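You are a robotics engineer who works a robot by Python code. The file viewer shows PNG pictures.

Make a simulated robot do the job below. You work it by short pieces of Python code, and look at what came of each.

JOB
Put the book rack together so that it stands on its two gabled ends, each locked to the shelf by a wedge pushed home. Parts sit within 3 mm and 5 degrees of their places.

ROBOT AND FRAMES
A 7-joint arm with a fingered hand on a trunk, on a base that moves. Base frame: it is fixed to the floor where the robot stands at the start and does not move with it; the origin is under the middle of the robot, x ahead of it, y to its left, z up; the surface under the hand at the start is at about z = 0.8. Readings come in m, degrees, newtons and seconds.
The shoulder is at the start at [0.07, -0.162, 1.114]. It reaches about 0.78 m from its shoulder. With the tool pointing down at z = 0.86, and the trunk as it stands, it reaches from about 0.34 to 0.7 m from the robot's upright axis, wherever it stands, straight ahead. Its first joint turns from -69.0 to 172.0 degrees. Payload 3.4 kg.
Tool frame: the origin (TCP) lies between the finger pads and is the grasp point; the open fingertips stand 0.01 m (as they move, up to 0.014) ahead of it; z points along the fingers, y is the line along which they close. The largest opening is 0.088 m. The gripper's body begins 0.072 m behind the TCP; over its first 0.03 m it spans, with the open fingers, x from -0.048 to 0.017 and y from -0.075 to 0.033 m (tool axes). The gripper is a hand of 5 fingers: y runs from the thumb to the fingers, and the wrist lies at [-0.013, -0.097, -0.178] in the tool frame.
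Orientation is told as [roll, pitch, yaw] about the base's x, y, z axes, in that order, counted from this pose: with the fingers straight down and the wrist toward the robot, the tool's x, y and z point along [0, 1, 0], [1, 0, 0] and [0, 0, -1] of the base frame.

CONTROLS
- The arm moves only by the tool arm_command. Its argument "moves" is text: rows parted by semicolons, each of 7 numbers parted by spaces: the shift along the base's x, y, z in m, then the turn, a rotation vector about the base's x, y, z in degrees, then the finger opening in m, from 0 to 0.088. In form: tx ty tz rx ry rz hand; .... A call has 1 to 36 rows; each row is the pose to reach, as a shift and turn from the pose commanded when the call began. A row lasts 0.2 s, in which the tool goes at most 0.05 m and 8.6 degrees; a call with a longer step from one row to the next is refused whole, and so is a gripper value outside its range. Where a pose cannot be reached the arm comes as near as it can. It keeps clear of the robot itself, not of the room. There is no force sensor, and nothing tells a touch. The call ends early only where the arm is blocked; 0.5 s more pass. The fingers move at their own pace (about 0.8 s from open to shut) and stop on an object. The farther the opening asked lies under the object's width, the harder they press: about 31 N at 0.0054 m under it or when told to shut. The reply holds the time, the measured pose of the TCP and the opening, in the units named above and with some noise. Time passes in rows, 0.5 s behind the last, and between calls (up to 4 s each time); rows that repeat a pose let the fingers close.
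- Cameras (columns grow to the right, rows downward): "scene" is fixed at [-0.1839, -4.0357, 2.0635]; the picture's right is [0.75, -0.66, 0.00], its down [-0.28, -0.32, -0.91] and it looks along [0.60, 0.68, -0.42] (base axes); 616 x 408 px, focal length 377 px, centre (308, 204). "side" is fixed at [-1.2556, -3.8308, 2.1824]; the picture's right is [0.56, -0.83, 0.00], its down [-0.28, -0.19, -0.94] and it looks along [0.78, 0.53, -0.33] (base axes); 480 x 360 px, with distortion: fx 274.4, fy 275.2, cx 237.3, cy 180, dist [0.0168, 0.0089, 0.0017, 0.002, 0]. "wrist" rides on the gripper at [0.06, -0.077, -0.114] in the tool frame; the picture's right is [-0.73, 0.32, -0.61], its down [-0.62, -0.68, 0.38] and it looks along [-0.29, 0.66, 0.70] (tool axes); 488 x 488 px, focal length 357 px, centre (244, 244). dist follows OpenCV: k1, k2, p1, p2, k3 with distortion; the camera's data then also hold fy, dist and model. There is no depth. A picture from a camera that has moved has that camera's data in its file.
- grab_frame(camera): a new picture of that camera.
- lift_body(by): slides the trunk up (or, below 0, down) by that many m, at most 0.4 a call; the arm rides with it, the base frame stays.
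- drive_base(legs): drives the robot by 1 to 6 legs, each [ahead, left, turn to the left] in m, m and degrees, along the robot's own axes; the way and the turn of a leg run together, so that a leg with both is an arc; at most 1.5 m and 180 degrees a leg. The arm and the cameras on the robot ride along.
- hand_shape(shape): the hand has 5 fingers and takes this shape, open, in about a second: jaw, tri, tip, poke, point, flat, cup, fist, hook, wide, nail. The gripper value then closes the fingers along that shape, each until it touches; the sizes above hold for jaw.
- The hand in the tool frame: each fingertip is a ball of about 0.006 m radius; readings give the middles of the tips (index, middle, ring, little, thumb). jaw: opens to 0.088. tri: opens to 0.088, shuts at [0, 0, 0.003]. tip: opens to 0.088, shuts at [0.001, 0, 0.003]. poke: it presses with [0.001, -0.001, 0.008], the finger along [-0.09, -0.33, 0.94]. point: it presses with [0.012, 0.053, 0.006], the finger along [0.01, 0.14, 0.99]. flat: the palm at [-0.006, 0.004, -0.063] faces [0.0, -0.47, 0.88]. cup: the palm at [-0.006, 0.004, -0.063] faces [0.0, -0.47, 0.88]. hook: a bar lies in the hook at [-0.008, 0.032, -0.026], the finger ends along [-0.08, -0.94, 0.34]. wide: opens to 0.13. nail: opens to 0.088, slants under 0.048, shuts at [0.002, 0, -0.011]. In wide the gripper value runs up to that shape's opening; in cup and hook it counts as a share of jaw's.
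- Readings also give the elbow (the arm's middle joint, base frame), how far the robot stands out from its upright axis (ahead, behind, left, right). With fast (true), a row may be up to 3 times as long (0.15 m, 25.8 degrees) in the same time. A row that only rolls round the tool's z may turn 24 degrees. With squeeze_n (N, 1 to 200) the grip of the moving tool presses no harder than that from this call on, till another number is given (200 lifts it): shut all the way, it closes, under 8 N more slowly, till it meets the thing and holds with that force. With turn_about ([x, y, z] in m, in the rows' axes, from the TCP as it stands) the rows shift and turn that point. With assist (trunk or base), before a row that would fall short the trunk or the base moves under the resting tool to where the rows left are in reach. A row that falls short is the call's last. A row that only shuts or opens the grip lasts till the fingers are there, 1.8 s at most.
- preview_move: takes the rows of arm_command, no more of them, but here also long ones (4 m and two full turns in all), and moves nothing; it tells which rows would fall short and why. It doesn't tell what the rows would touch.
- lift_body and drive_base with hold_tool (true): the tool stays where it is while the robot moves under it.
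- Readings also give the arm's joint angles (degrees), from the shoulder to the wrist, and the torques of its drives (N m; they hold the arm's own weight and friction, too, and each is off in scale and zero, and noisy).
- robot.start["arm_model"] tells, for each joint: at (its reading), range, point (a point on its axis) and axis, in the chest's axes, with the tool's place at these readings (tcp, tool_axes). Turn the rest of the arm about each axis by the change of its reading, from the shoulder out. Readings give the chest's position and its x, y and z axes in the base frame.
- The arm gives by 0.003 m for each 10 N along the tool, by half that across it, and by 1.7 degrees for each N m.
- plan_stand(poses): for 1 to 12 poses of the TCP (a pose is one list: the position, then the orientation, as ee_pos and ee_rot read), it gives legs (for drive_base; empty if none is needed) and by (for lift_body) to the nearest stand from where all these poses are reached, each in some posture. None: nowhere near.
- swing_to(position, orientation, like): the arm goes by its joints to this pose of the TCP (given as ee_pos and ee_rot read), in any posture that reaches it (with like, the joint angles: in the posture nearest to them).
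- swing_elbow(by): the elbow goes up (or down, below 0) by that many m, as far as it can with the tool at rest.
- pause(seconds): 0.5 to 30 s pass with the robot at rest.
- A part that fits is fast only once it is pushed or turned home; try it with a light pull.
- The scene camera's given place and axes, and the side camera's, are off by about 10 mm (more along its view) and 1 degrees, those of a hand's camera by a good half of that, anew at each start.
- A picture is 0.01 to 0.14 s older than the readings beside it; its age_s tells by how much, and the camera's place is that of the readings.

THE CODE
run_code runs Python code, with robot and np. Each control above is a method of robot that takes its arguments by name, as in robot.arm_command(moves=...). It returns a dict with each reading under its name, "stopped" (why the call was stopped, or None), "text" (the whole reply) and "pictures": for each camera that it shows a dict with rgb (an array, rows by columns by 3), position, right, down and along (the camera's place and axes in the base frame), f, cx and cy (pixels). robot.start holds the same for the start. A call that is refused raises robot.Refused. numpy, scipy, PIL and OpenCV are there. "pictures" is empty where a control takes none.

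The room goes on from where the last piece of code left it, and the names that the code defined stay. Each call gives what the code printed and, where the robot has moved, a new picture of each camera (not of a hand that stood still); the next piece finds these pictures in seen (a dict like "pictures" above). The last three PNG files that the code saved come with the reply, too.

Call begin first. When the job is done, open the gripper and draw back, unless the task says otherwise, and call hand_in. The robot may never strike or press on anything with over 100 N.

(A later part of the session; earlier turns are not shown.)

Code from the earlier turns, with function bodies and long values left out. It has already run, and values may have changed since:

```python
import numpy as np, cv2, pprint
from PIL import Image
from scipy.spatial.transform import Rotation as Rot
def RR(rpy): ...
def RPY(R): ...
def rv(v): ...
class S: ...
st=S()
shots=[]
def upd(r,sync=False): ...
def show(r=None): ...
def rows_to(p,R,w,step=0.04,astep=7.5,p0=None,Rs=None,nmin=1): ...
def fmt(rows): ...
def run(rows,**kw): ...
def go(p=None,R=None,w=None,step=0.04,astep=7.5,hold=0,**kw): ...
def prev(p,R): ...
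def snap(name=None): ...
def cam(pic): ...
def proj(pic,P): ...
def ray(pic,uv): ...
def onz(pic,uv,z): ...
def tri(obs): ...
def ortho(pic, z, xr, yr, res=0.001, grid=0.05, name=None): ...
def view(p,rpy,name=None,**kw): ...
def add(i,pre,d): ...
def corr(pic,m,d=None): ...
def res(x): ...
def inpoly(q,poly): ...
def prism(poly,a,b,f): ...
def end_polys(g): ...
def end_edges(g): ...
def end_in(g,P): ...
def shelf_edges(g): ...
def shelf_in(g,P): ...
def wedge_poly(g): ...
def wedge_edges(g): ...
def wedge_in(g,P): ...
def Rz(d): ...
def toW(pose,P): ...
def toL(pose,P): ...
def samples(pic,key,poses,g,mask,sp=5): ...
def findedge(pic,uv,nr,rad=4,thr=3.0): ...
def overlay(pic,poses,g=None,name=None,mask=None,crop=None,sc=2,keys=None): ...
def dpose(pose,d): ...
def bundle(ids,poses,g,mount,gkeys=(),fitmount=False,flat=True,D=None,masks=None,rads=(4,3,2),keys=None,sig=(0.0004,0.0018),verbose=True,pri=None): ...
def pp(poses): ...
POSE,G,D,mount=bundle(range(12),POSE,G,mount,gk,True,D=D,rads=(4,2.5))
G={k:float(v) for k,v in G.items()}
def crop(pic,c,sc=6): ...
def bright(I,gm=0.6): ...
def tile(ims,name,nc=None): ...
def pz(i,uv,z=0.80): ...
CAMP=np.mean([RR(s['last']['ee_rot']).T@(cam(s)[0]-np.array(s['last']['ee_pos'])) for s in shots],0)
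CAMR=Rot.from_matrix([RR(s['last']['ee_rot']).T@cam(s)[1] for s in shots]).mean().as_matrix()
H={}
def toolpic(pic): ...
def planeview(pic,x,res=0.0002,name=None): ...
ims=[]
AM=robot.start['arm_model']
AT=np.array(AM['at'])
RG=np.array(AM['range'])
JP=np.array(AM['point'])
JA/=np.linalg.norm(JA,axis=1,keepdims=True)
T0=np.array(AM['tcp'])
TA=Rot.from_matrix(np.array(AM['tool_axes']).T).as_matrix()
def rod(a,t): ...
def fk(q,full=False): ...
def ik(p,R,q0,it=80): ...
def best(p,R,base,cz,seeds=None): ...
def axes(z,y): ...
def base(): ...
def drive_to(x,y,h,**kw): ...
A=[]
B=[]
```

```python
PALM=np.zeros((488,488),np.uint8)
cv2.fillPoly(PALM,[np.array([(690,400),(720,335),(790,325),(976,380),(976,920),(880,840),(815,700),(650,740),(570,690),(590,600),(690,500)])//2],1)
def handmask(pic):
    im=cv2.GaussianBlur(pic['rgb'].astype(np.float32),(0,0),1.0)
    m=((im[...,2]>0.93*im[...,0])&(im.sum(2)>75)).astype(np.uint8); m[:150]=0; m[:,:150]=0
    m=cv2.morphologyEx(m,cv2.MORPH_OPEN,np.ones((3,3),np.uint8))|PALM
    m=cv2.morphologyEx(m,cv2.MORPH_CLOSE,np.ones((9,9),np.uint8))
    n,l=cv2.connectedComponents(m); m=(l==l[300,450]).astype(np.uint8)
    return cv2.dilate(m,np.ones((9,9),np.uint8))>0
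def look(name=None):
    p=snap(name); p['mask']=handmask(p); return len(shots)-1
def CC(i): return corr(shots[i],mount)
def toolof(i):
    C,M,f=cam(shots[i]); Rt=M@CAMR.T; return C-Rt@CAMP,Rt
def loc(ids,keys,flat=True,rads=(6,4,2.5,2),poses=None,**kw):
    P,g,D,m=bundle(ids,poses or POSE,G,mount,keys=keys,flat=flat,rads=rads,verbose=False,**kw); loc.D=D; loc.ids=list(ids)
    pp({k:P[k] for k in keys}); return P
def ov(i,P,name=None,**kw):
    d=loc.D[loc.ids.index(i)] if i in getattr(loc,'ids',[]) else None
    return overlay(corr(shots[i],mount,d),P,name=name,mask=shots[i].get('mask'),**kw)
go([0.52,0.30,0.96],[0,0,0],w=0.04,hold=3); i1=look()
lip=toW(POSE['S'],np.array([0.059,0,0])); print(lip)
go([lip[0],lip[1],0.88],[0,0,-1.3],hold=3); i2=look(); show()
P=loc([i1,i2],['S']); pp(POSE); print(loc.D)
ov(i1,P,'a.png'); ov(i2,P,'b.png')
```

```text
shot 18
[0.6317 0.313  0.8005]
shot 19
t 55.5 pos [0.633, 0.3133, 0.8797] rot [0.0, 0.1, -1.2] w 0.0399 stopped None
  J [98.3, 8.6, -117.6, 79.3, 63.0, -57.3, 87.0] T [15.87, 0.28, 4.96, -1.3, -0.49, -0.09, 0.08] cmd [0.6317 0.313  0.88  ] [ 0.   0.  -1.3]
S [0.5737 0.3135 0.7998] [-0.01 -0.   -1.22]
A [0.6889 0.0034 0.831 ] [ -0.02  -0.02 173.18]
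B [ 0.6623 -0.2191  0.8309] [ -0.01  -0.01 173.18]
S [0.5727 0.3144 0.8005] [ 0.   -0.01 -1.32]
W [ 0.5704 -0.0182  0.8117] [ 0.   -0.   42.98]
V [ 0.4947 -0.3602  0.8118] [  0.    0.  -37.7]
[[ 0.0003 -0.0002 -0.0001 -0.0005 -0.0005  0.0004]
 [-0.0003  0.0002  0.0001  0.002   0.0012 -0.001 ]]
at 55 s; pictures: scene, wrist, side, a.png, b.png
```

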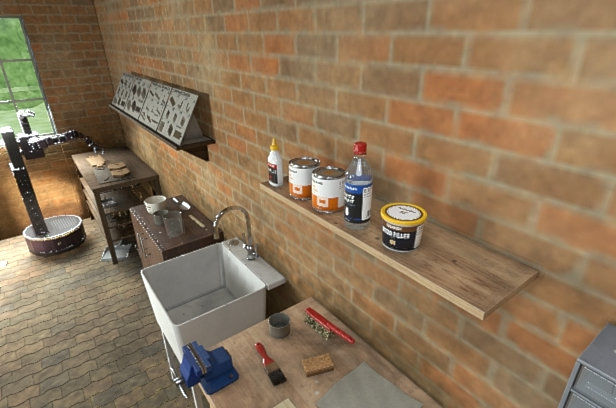

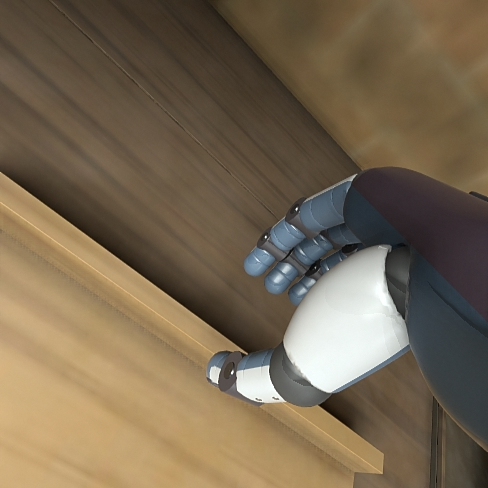

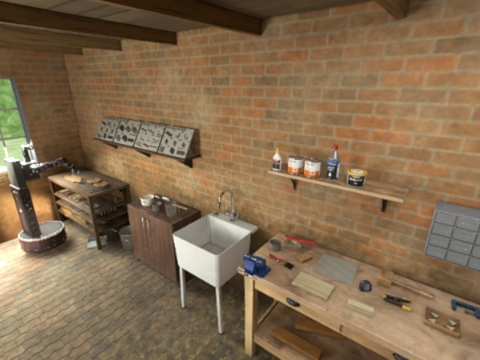

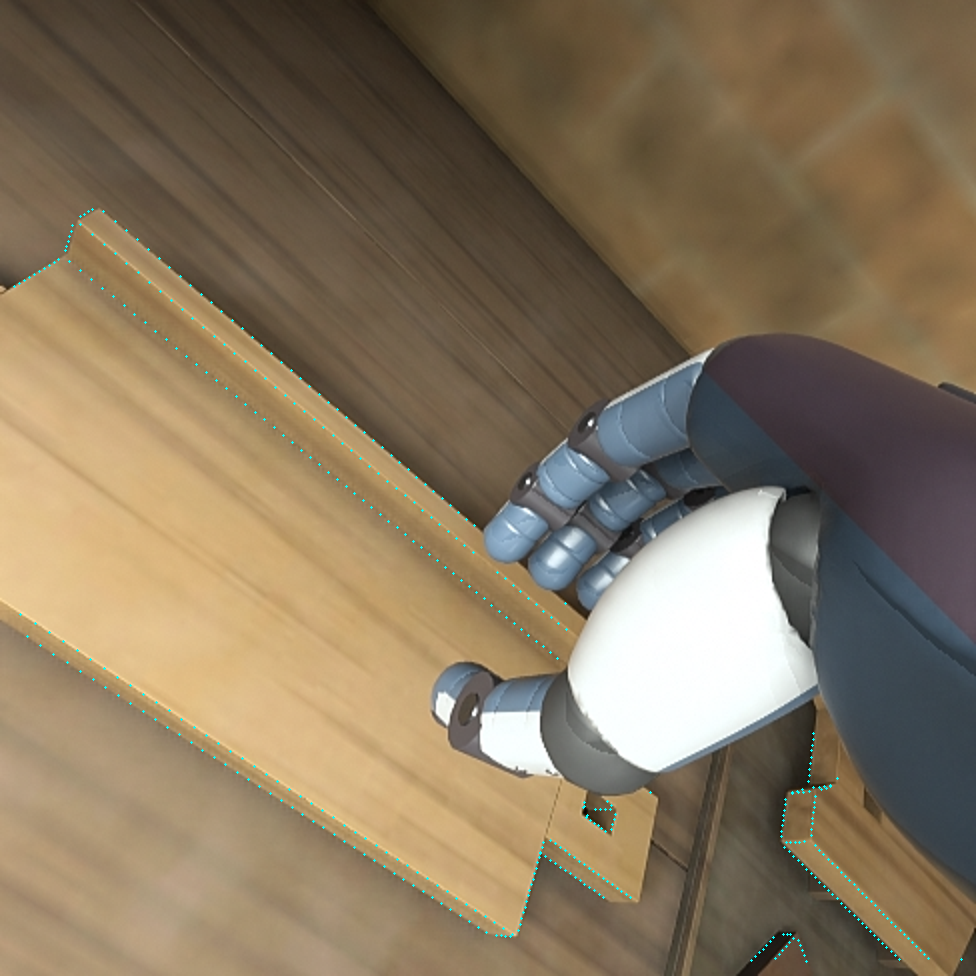

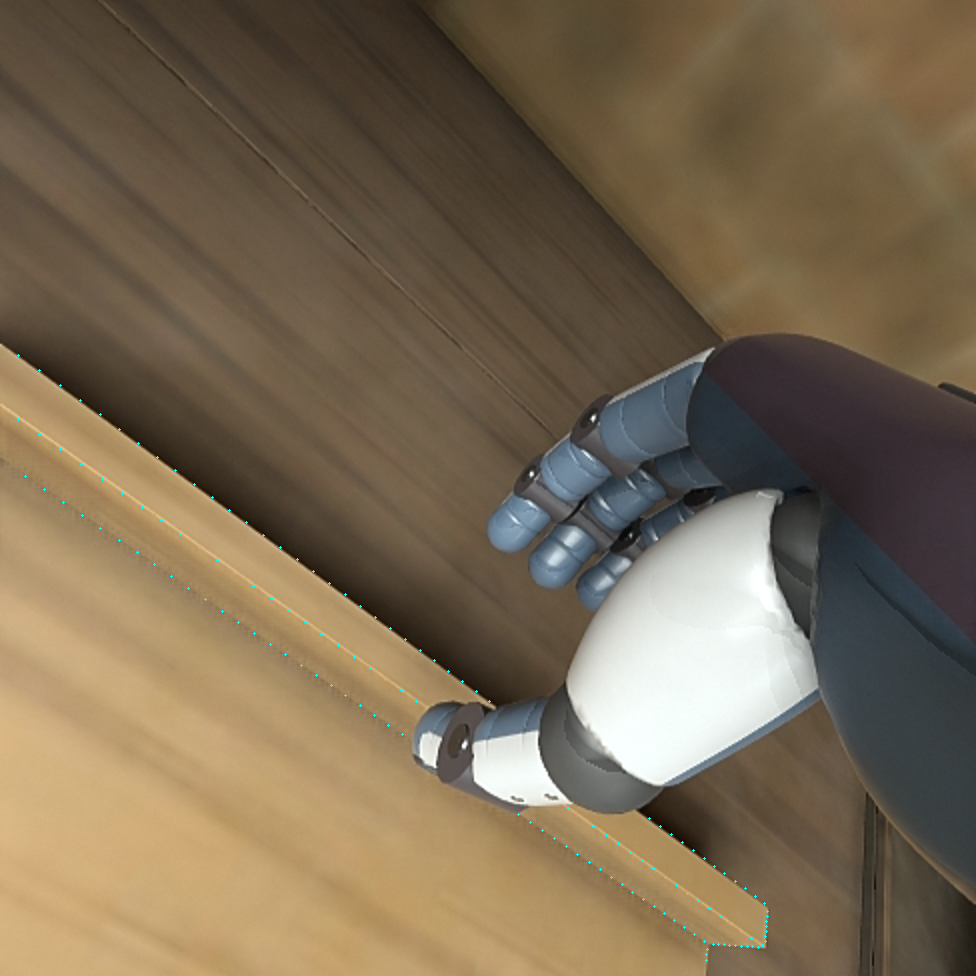

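```python
go([0.6315,0.313,0.831],step=0.015,hold=1)
go(w=0.0,hold=3); show(); print(st.last['fingertips'])
i0=look('a.png')
print(prev([0.525,0.36,0.832],[0,0,86.6]))
pA=st.p.copy()
def arc(c0,c1,y0,y1,f):
    y=y0+(y1-y0)*f; c=np.array(c0)*(1-f)+np.array(c1)*f
    return np.r_[c,0.832]+Rz(y)@[0.059,0,0],RR([0,0,y])
c0=[0.5725,0.3143]; c1=[0.522,0.31]
run([arc(c0,c1,-1.3,86.6,f)+(0.0,) for f in np.linspace(0.025,0.25,10)]); show(); print(st.last['fingertips'])
i1=look('b.png')
```

```text
t 59.0 pos [0.6336, 0.3128, 0.8316] rot [0.0, -0.1, -0.7] w 0.0036 stopped None
  J [92.1, 8.1, -117.3, 76.5, 57.2, -55.9, 88.1] T [14.76, 0.26, 4.74, -0.73, 0.1, 0.05, 0.17] cmd [0.6315 0.313  0.831 ] [ 0.   0.  -1.3]
[[0.0042, 0.0077, 0.0028], [-0.0082, 0.008, 0.0027], [-0.0225, 0.0082, 0.0007], [-0.0365, 0.0056, -0.0096], [0.0002, -0.011, 0.0017]]
shot 20
every row is in reach
fingertips at the last pose, as now bent (base frame): [[0.521, 0.367, 0.829], [0.533, 0.366, 0.829], [0.548, 0.366, 0.832], [0.561, 0.364, 0.842], [0.524, 0.349, 0.83]]
t 62.1 pos [0.616, 0.3358, 0.8311] rot [0.2, -0.2, 20.4] w 0.0028 stopped None
  J [92.2, 11.2, -116.8, 80.5, 57.7, -44.1, 70.8] T [15.71, -0.42, 5.11, -0.88, -0.23, 0.27, -0.06] cmd [0.6151 0.3341 0.832 ] [ 0.   0.  20.7]
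[[0.0054, 0.0089, 0.0038], [-0.0087, 0.0063, 0.0035], [-0.0228, 0.0024, -0.001], [-0.036, 0.0023, -0.0113], [0.0042, -0.0103, 0.0019]]
shot 21
at 62 s; pictures: scene, wrist, side, a.png, b.png
```

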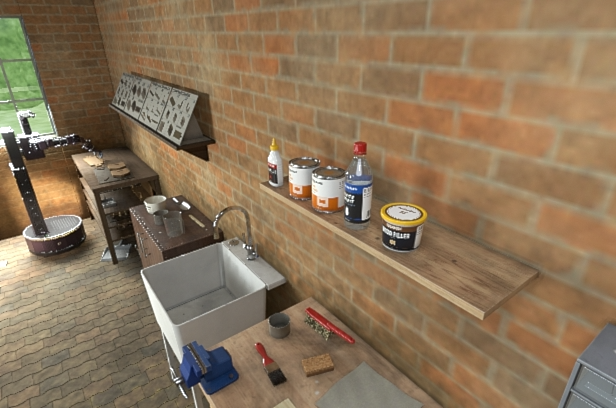

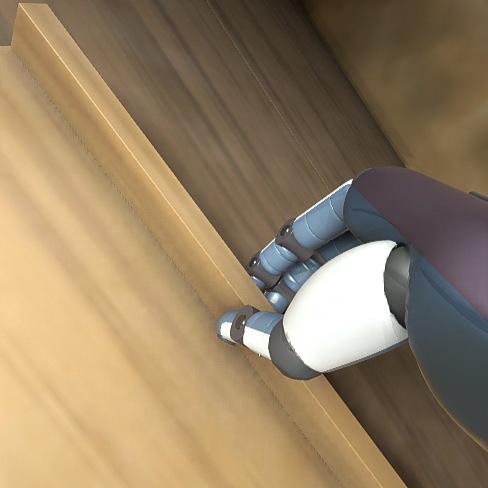

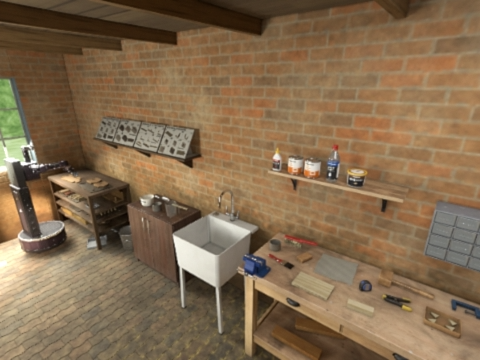

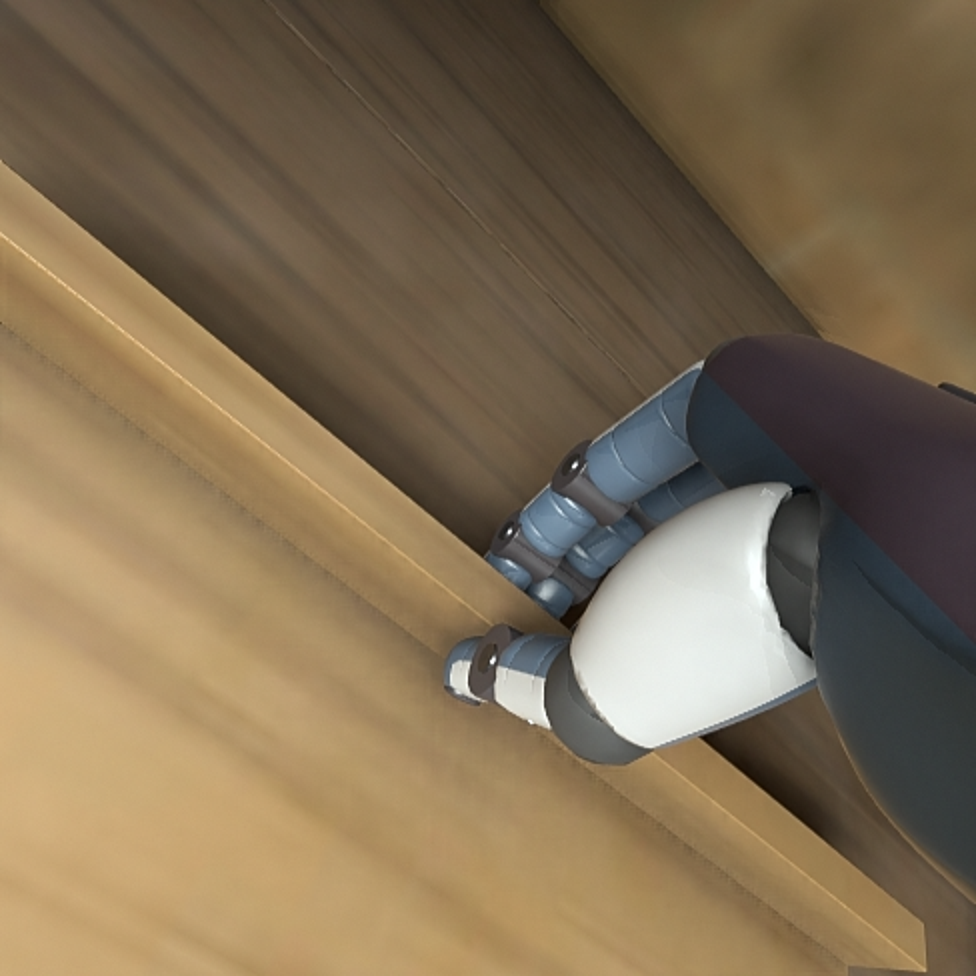

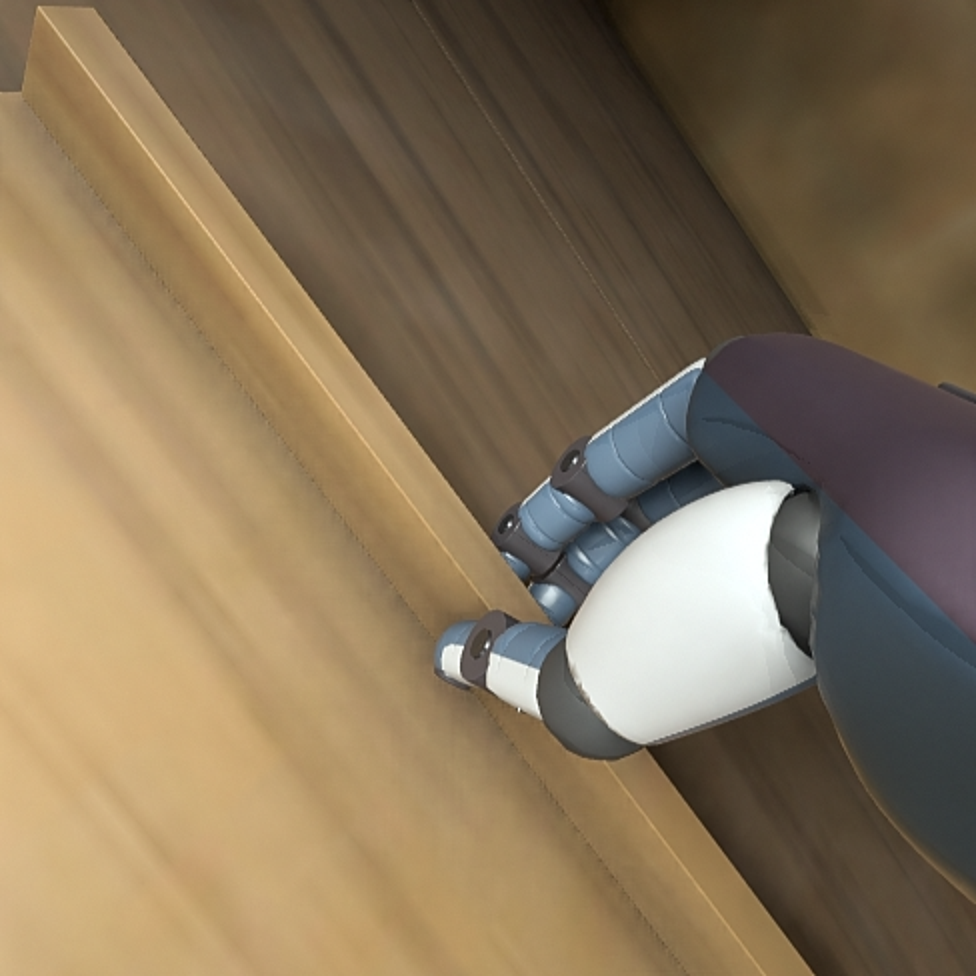

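```python
P=dict(POSE); P['S']=(np.r_[0.560,0.325,0.8003],Rz(6))
c=CC(i1); a=onz(c,(93/2,8/2),0.84); b=onz(c,(810/2,972/2),0.84); yaw=np.degrees(np.arctan2(-(a-b)[0],(a-b)[1])); print(a,b,yaw)
P['S']=(np.r_[a[:2],0.8003]-Rz(yaw)@[0.065,0.15,0],Rz(yaw)); pp({'S':P['S']})
go(R=[0,0,yaw+2],astep=3); go(w=0.04,hold=3); go(st.p+[0,0,0.08],step=0.02)
go([0.50,0.36,0.98],[0,0,15],hold=2); i1=look()
P=loc([i1],['S'],poses=P,rads=(10,6,3,2)); ov(i1,P,'a.png'); POSE=P
```

```text
[0.6146 0.4831 0.84  ] [0.6239 0.2307 0.84  ] 2.114308297717484
S [0.5551 0.3308 0.8003] [0.   0.   2.11]
shot 22
S [0.5545 0.3324 0.8006] [-0.    0.    1.39]
at 69 s; pictures: scene, wrist, side, a.png
```

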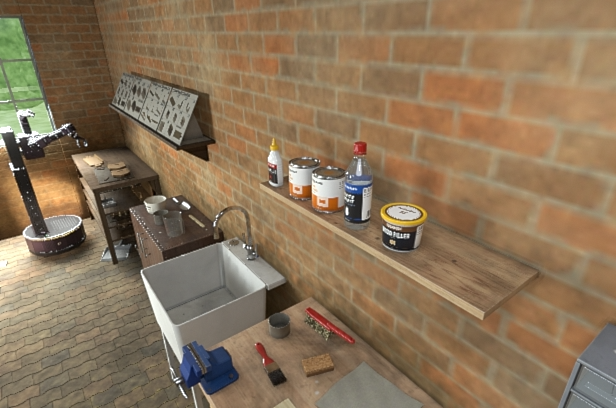

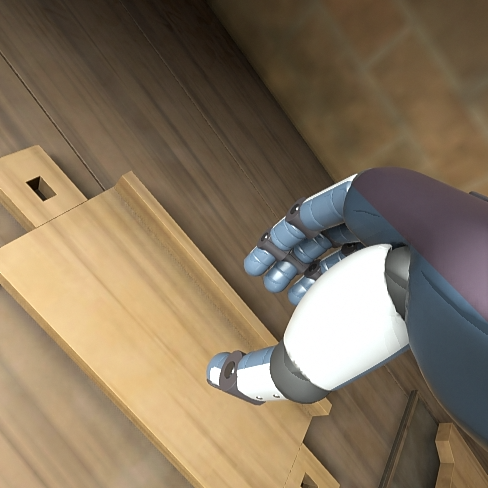

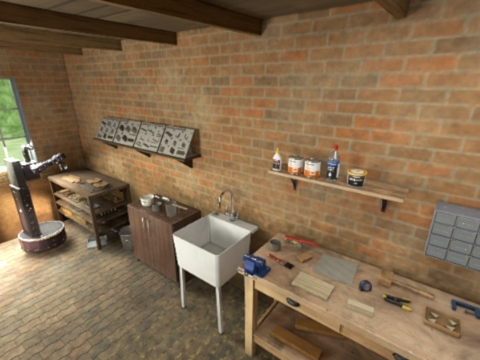

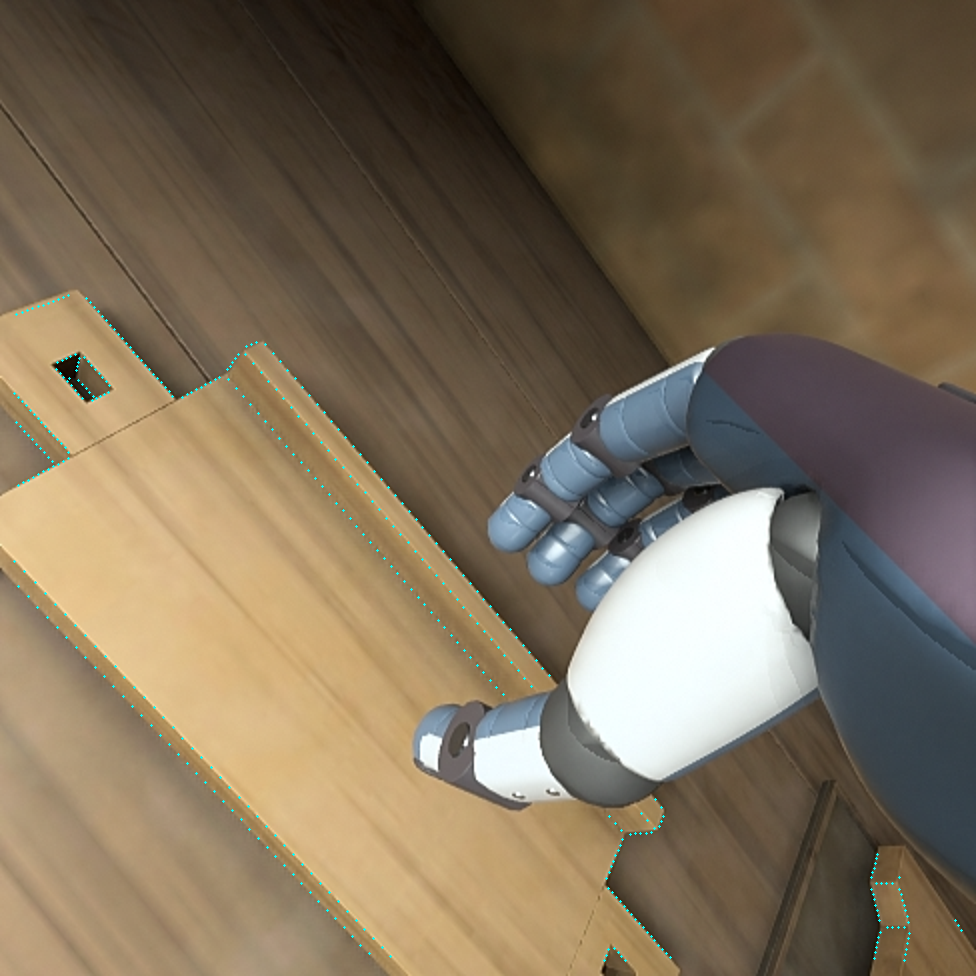

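```python
def shape(s):
    upd(robot.hand_shape(shape=s)); st.w=0.13 if s=='wide' else 0.088
def yawof(R): return np.degrees(np.arctan2(R[1,0],R[0,0]))
shape('tri')
y0=yawof(POSE['S'][1]); g0=toW(POSE['S'],np.array([0,-0.188,0])); F=toW(POSE['S'],np.array([0,0.209,0])); print(g0,F,y0)
print(prev(np.r_[(F+Rz(37)@[0,-0.397,0])[:2],0.82],[0,0,37]))
go([g0[0],g0[1],0.87],[0,0,y0],w=0.075,hold=2); look('a.png')
go([g0[0],g0[1],0.8125],step=0.015,hold=1)
go(w=0.0,hold=3,squeeze_n=20); show(); print(st.last['fingertips'])
go(st.p+[0,0,0.007],step=0.004,hold=1); show(); look('b.png')
```

```text
[0.5591 0.1445 0.8006] [0.5494 0.5413 0.8006] 1.3871495241354814
would fall short: row 1 (row 1: the arm is stretched; short by 0.064 m and 4.0 degrees; no clear posture reaches the last pose from here; it does with the base 0.1 m ahead and 0.0 to the left and the trunk moved by -0.15; with assist the robot looks for a place from which the rows are in reach)
fingertips at the last pose, as now bent (base frame): [[0.823, 0.26, 0.818], [0.832, 0.247, 0.817], [0.796, 0.204, 0.862], [0.801, 0.195, 0.869], [0.749, 0.194, 0.819]]
shot 23
t 75.7 pos [0.5619, 0.1442, 0.811] rot [-0.1, -0.1, 1.5] w 0.0405 stopped None
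  J [93.4, 40.4, -123.1, 107.1, 38.5, -52.5, 92.0] T [13.36, -0.59, 5.45, -0.54, -0.55, 0.03, 0.02] cmd [0.5591 0.1445 0.8125] [0.  0.  1.4]
[[0.0075, 0.025, 0.0026], [-0.0078, 0.0251, 0.003], [-0.0203, -0.0054, -0.0511], [-0.0302, -0.0067, -0.0563], [-0.0005, -0.0321, 0.0031]]
t 76.5 pos [0.5594, 0.1453, 0.8184] rot [-0.1, -0.2, 1.5] w 0.0399 stopped None
  J [94.2, 40.8, -122.8, 108.1, 39.2, -53.2, 91.6] T [14.91, -0.3, 6.19, -0.12, -0.54, 0.07, 0.0] cmd [0.5591 0.1445 0.8195] [0.  0.  1.4]
shot 24
at 76 s; pictures: scene, wrist, side, a.png, b.png
```

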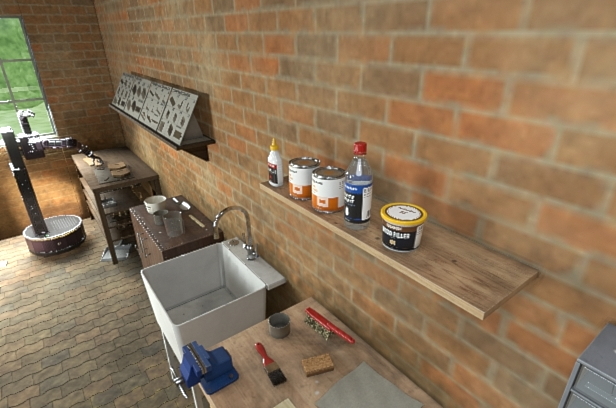

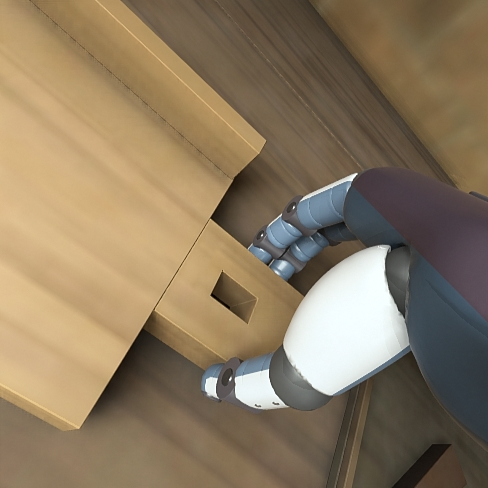

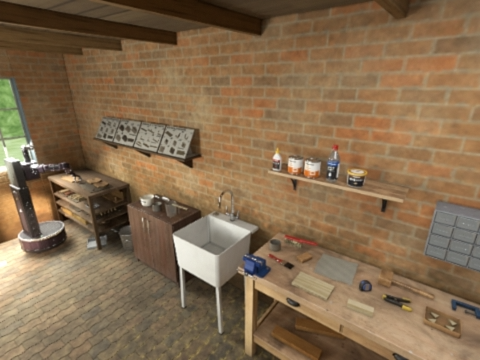

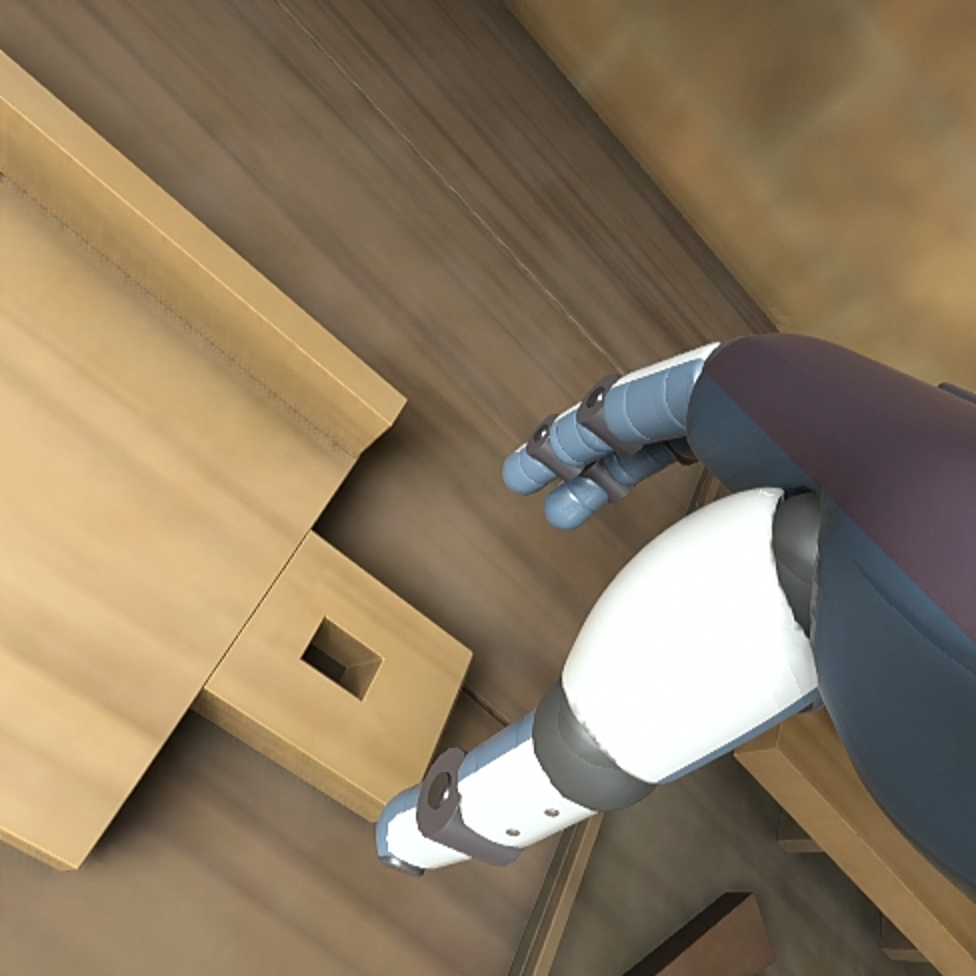

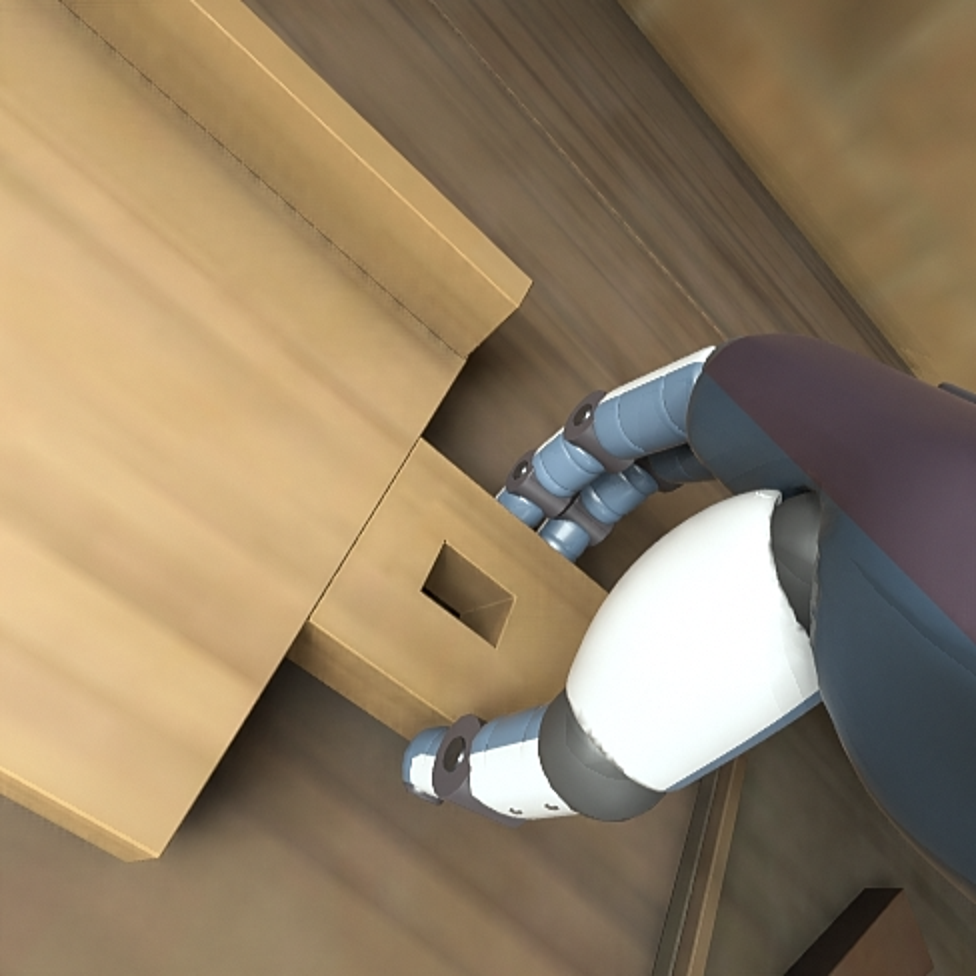

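```python
for a in (31,29,27,25):
    t=prev(np.r_[(F+Rz(a)@[0,-0.397,0])[:2],0.8195],[0,0,a]); print(a,t[:60])
    if t.startswith('every'): break
a-=1
run([(np.r_[(F+Rz(y)@[0,-0.397,0])[:2],0.8195],RR([0,0,y]),0.0) for y in np.linspace(y0,a,22)[1:]]); show()
go(st.p-[0,0,0.007],step=0.004,hold=1); go(w=0.075,hold=3); go(st.p+[-0.01,0,0.06],step=0.02)
go([0.56,0.30,1.0],[0,0,35],hold=2); i1=look()
P=dict(POSE); P['S']=(F-Rz(a)@[0,0.209,0],Rz(a))
P=loc([i1],['S'],poses=P,rads=(10,6,3,2)); ov(i1,P,'a.png'); POSE=P
```

```text
31 would fall short: row 1 (row 1: the arm is stretched; short 
29 would fall short: row 1 (row 1: the arm is stretched; short 
27 every row is in reach
fingertips at the last pose, as now be
t 81.5 pos [0.7229, 0.1846, 0.8177] rot [0.0, 0.1, 25.9] w 0.0399 stopped None
  J [82.5, 16.2, -108.2, 41.1, 102.4, -34.4, -2.8] T [19.77, -0.29, 4.49, -0.82, 0.19, 0.79, 0.1] cmd [0.7235 0.1845 0.8195] [ 0.  0. 26.]
shot 25
S [0.6402 0.352  0.7996] [-0.   -0.   25.85]
at 88 s; pictures: scene, wrist, side, a.png
```

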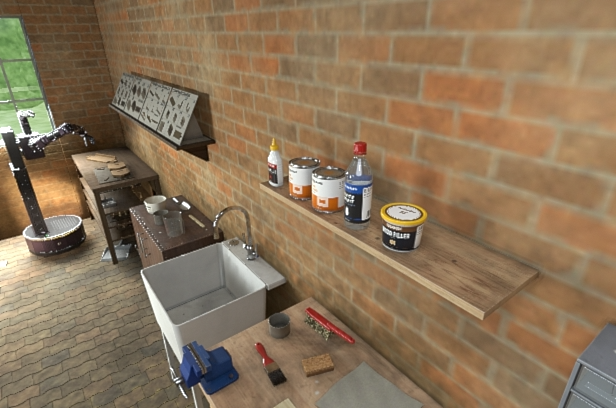

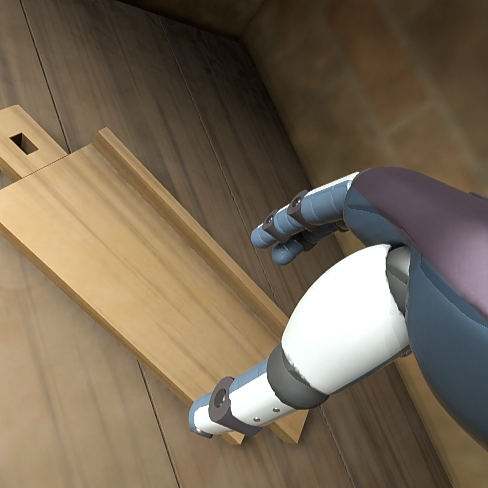

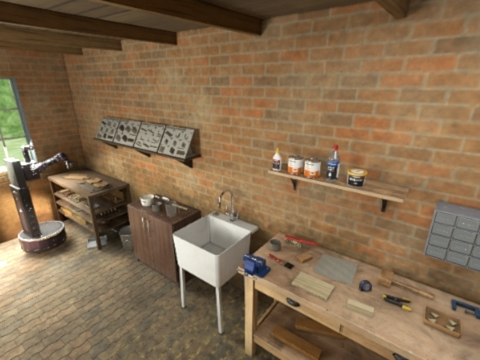

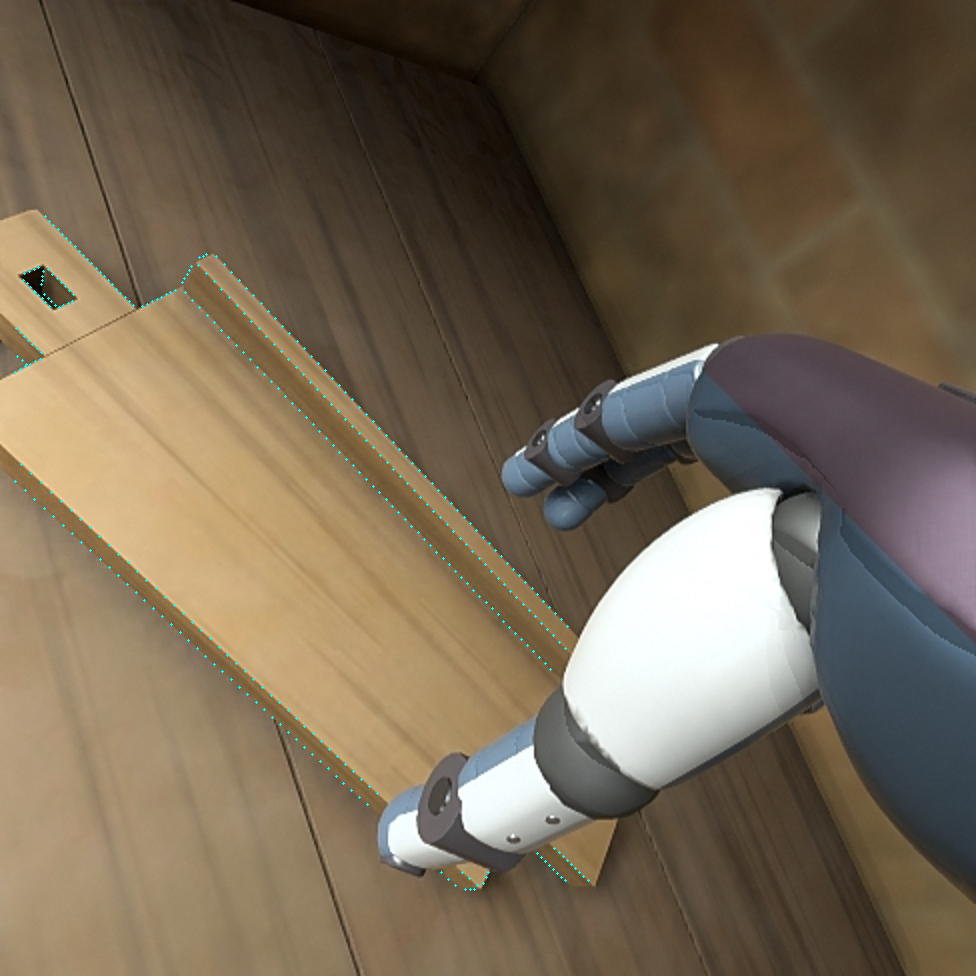

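```python
go([0.52,0.30,0.98],[0,0,26]); drive_to(-0.05,0.38,0)
y0=yawof(POSE['S'][1]); g0=toW(POSE['S'],np.array([0,0.188,0])); F=toW(POSE['S'],np.array([0,-0.209,0])); print(g0,F,y0)
go([g0[0],g0[1],0.88],[0,0,y0],hold=2); i1=look(); show()
P=loc([i1],['S'],rads=(8,4,2)); ov(i1,P,'a.png')
F2=F+Rz(y0)@[0,0.10,0]
path=[(np.r_[(F+Rz(y0)@[0,0.397+d,0])[:2],0.8195],RR([0,0,y0]),0.0) for d in np.linspace(0,0.10,11)[1:]]
path+=[(np.r_[(F2+Rz(y)@[0,0.397,0])[:2],0.8195],RR([0,0,y]),0.0) for y in np.linspace(y0,86.6,41)[1:]]
print(robot.preview_move(moves=fmt(path[::2]))['text'])
```

```text
base [-0.0492, 0.3785, -0.1] None [0.551, 0.261, 0.261, 0.332]
[0.5582 0.5212 0.7996] [0.7313 0.1639 0.7996] 25.85305906013906
shot 26
t 92.7 pos [0.5582, 0.5212, 0.8798] rot [0.1, 0.0, 25.7] w 0.0746 stopped None
  J [91.2, -4.0, -111.0, 57.9, 74.0, -44.6, 49.6] T [15.55, -0.26, 4.73, -1.83, -0.2, 0.39, -0.01] cmd [0.5582 0.5212 0.88  ] [ 0.   0.  25.9]
S [0.6417 0.353  0.8003] [-0.    0.   25.94]
every row is in reach
fingertips at the last pose, as now bent (base frame): [[0.289, 0.33, 0.814], [0.303, 0.329, 0.815], [0.313, 0.279, 0.864], [0.323, 0.277, 0.87], [0.289, 0.243, 0.816]]
at 93 s; pictures: scene, wrist, side, a.png
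```

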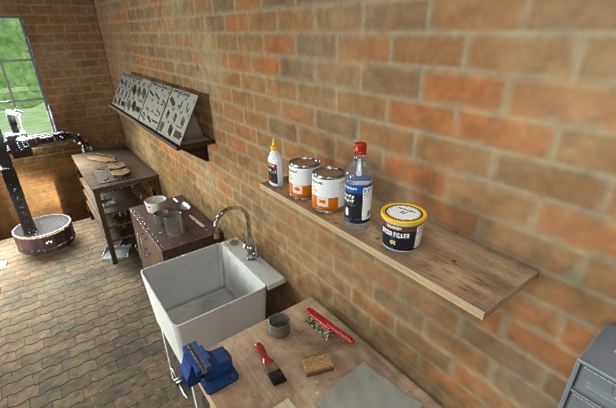

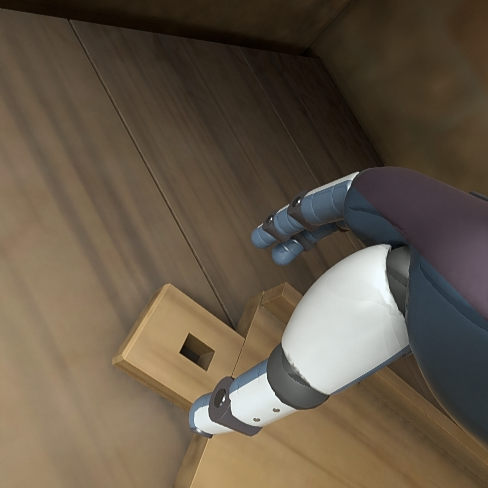

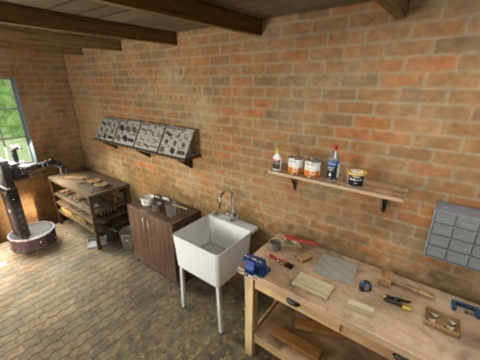

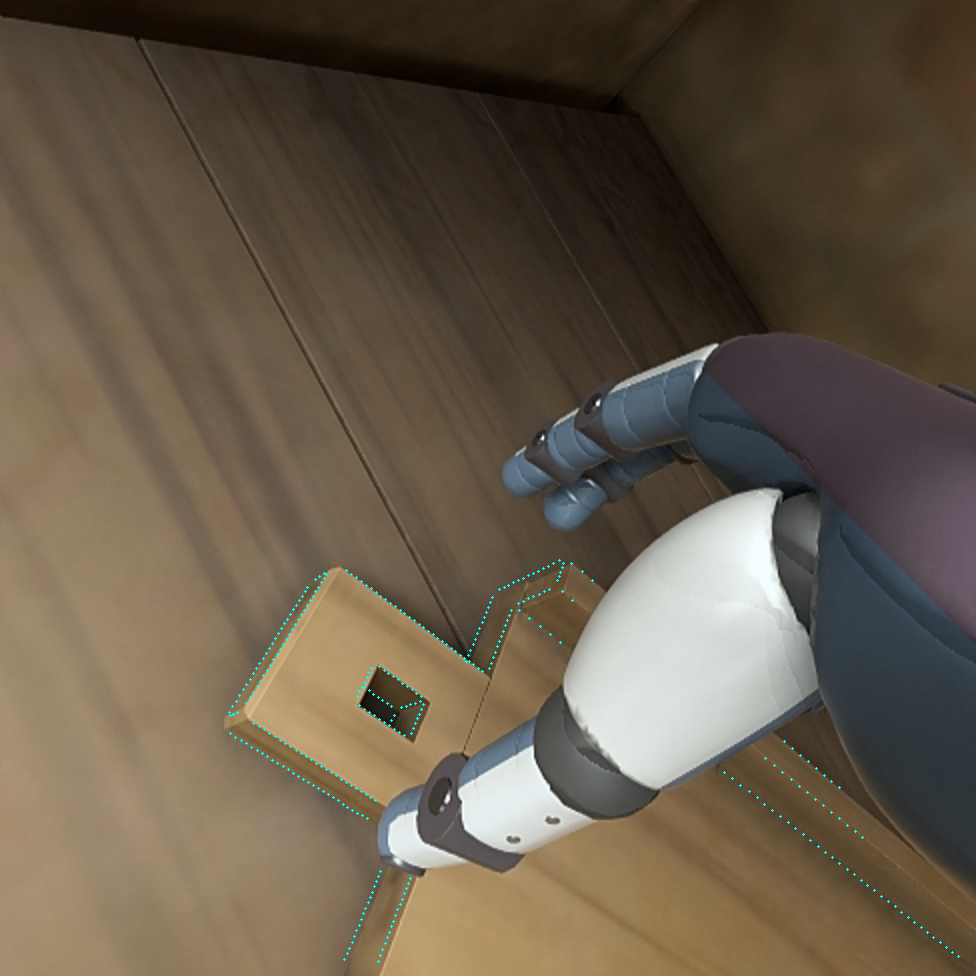

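```python
go([g0[0]+0.001,g0[1],0.8125],step=0.015,hold=1)
go(w=0.0,hold=3,squeeze_n=20); show()
go(st.p+[0,0,0.007],step=0.004,hold=1)
run(path[:40]); show(); look('a.png')
```

```text
t 96.6 pos [0.5598, 0.5194, 0.8127] rot [0.1, 0.1, 25.7] w 0.0408 stopped None
  J [75.3, -5.0, -96.1, 49.7, 56.8, -46.8, 42.9] T [15.94, -1.58, 4.31, -0.05, -0.26, 0.44, -0.03] cmd [0.5592 0.5212 0.8125] [ 0.   0.  25.9]
t 106.5 pos [0.3117, 0.3792, 0.819] rot [0.2, -0.2, 71.3] w 0.0397 stopped None
  J [74.8, 41.8, -103.0, 126.1, 52.3, -43.5, 24.2] T [12.31, 0.76, 5.62, 1.51, -0.12, 0.85, 0.02] cmd [0.3114 0.3804 0.8195] [ 0.   0.  71.4]
shot 27
at 107 s; pictures: scene, wrist, side, a.png
```

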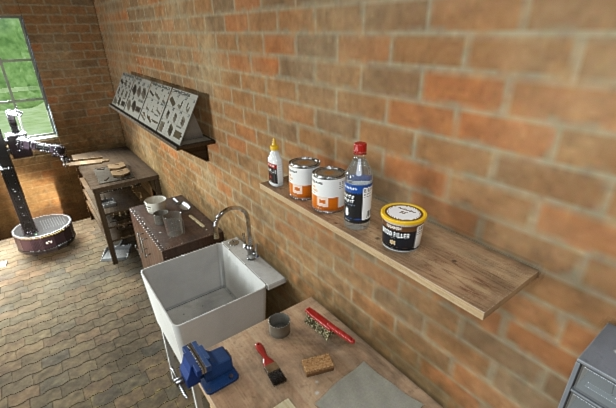

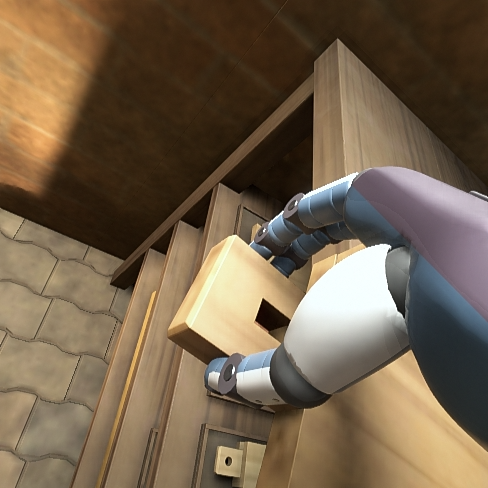

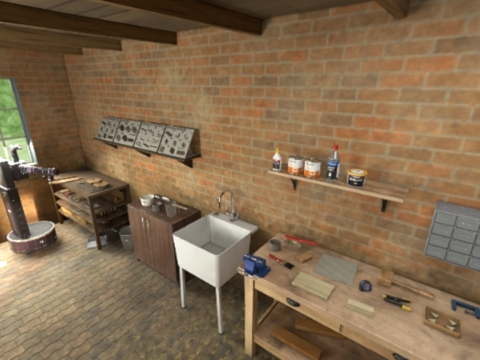

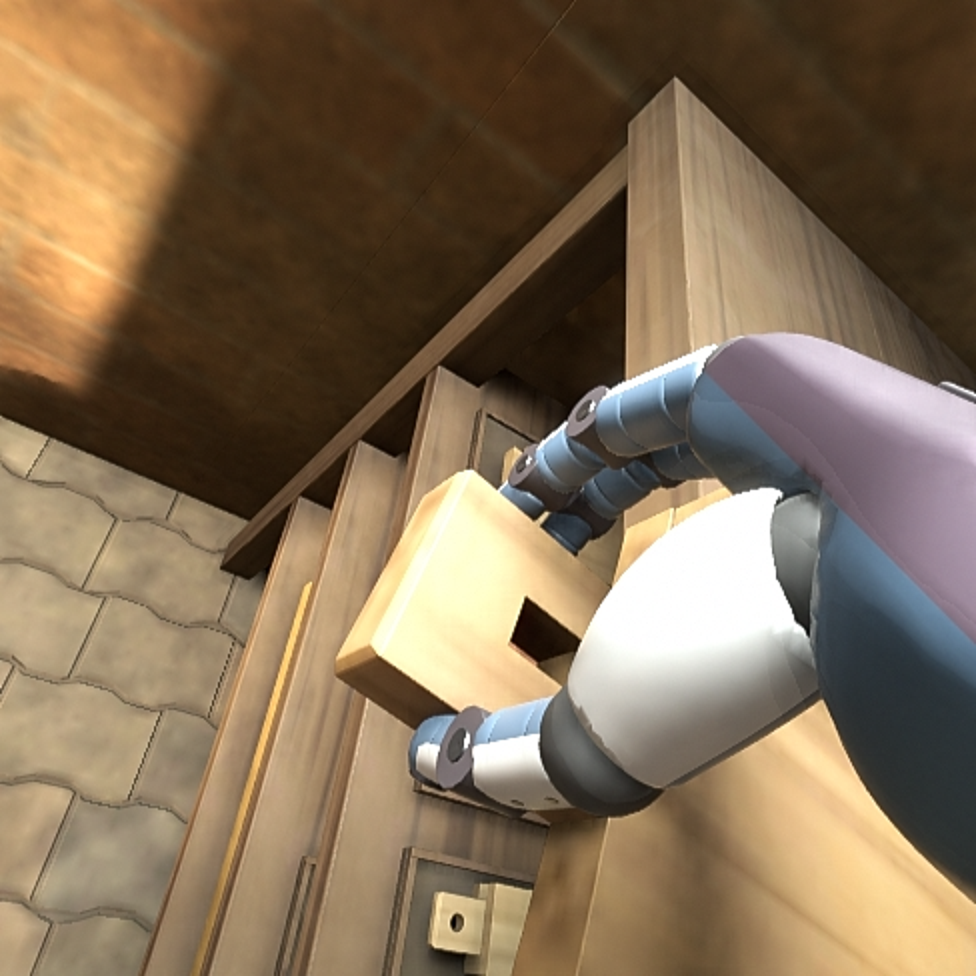

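```python
run(path[40:]); go(st.p+Rz(86.6)@[0,-0.032,0],step=0.006,hold=1); show()
go(st.p-[0,0,0.007],step=0.003,hold=1); go(w=0.075,hold=3); go(st.p+[0,0,0.06],step=0.02)
gl=st.p.copy()
P=dict(POSE); P['S']=(np.r_[(gl-Rz(86.6)@[0,0.188,0])[:2],0.8003],Rz(86.6))
go([0.36,0.17,0.93],[0,0,70],hold=3); i1=look()
go([0.42,0.16,1.0],[0,0,45],hold=3); i2=look()
P=loc([i1,i2],['S'],poses=P,rads=(12,8,4,2)); ov(i1,P,'a.png'); ov(i2,P,'b.png'); POSE=P
```

```text
t 110.5 pos [0.3238, 0.2736, 0.8197] rot [0.1, 0.1, 86.4] w 0.0397 stopped None
  J [85.9, 56.7, -114.5, 118.9, 95.7, -33.9, -35.2] T [12.05, 0.28, 6.25, 0.23, 0.26, 0.66, 0.0] cmd [0.3233 0.2755 0.8195] [ 0.   0.  86.6]
shot 28
shot 29
S [0.5091 0.261  0.8015] [-0.01  0.   86.67]
at 118 s; pictures: scene, wrist, side, a.png, b.png
```

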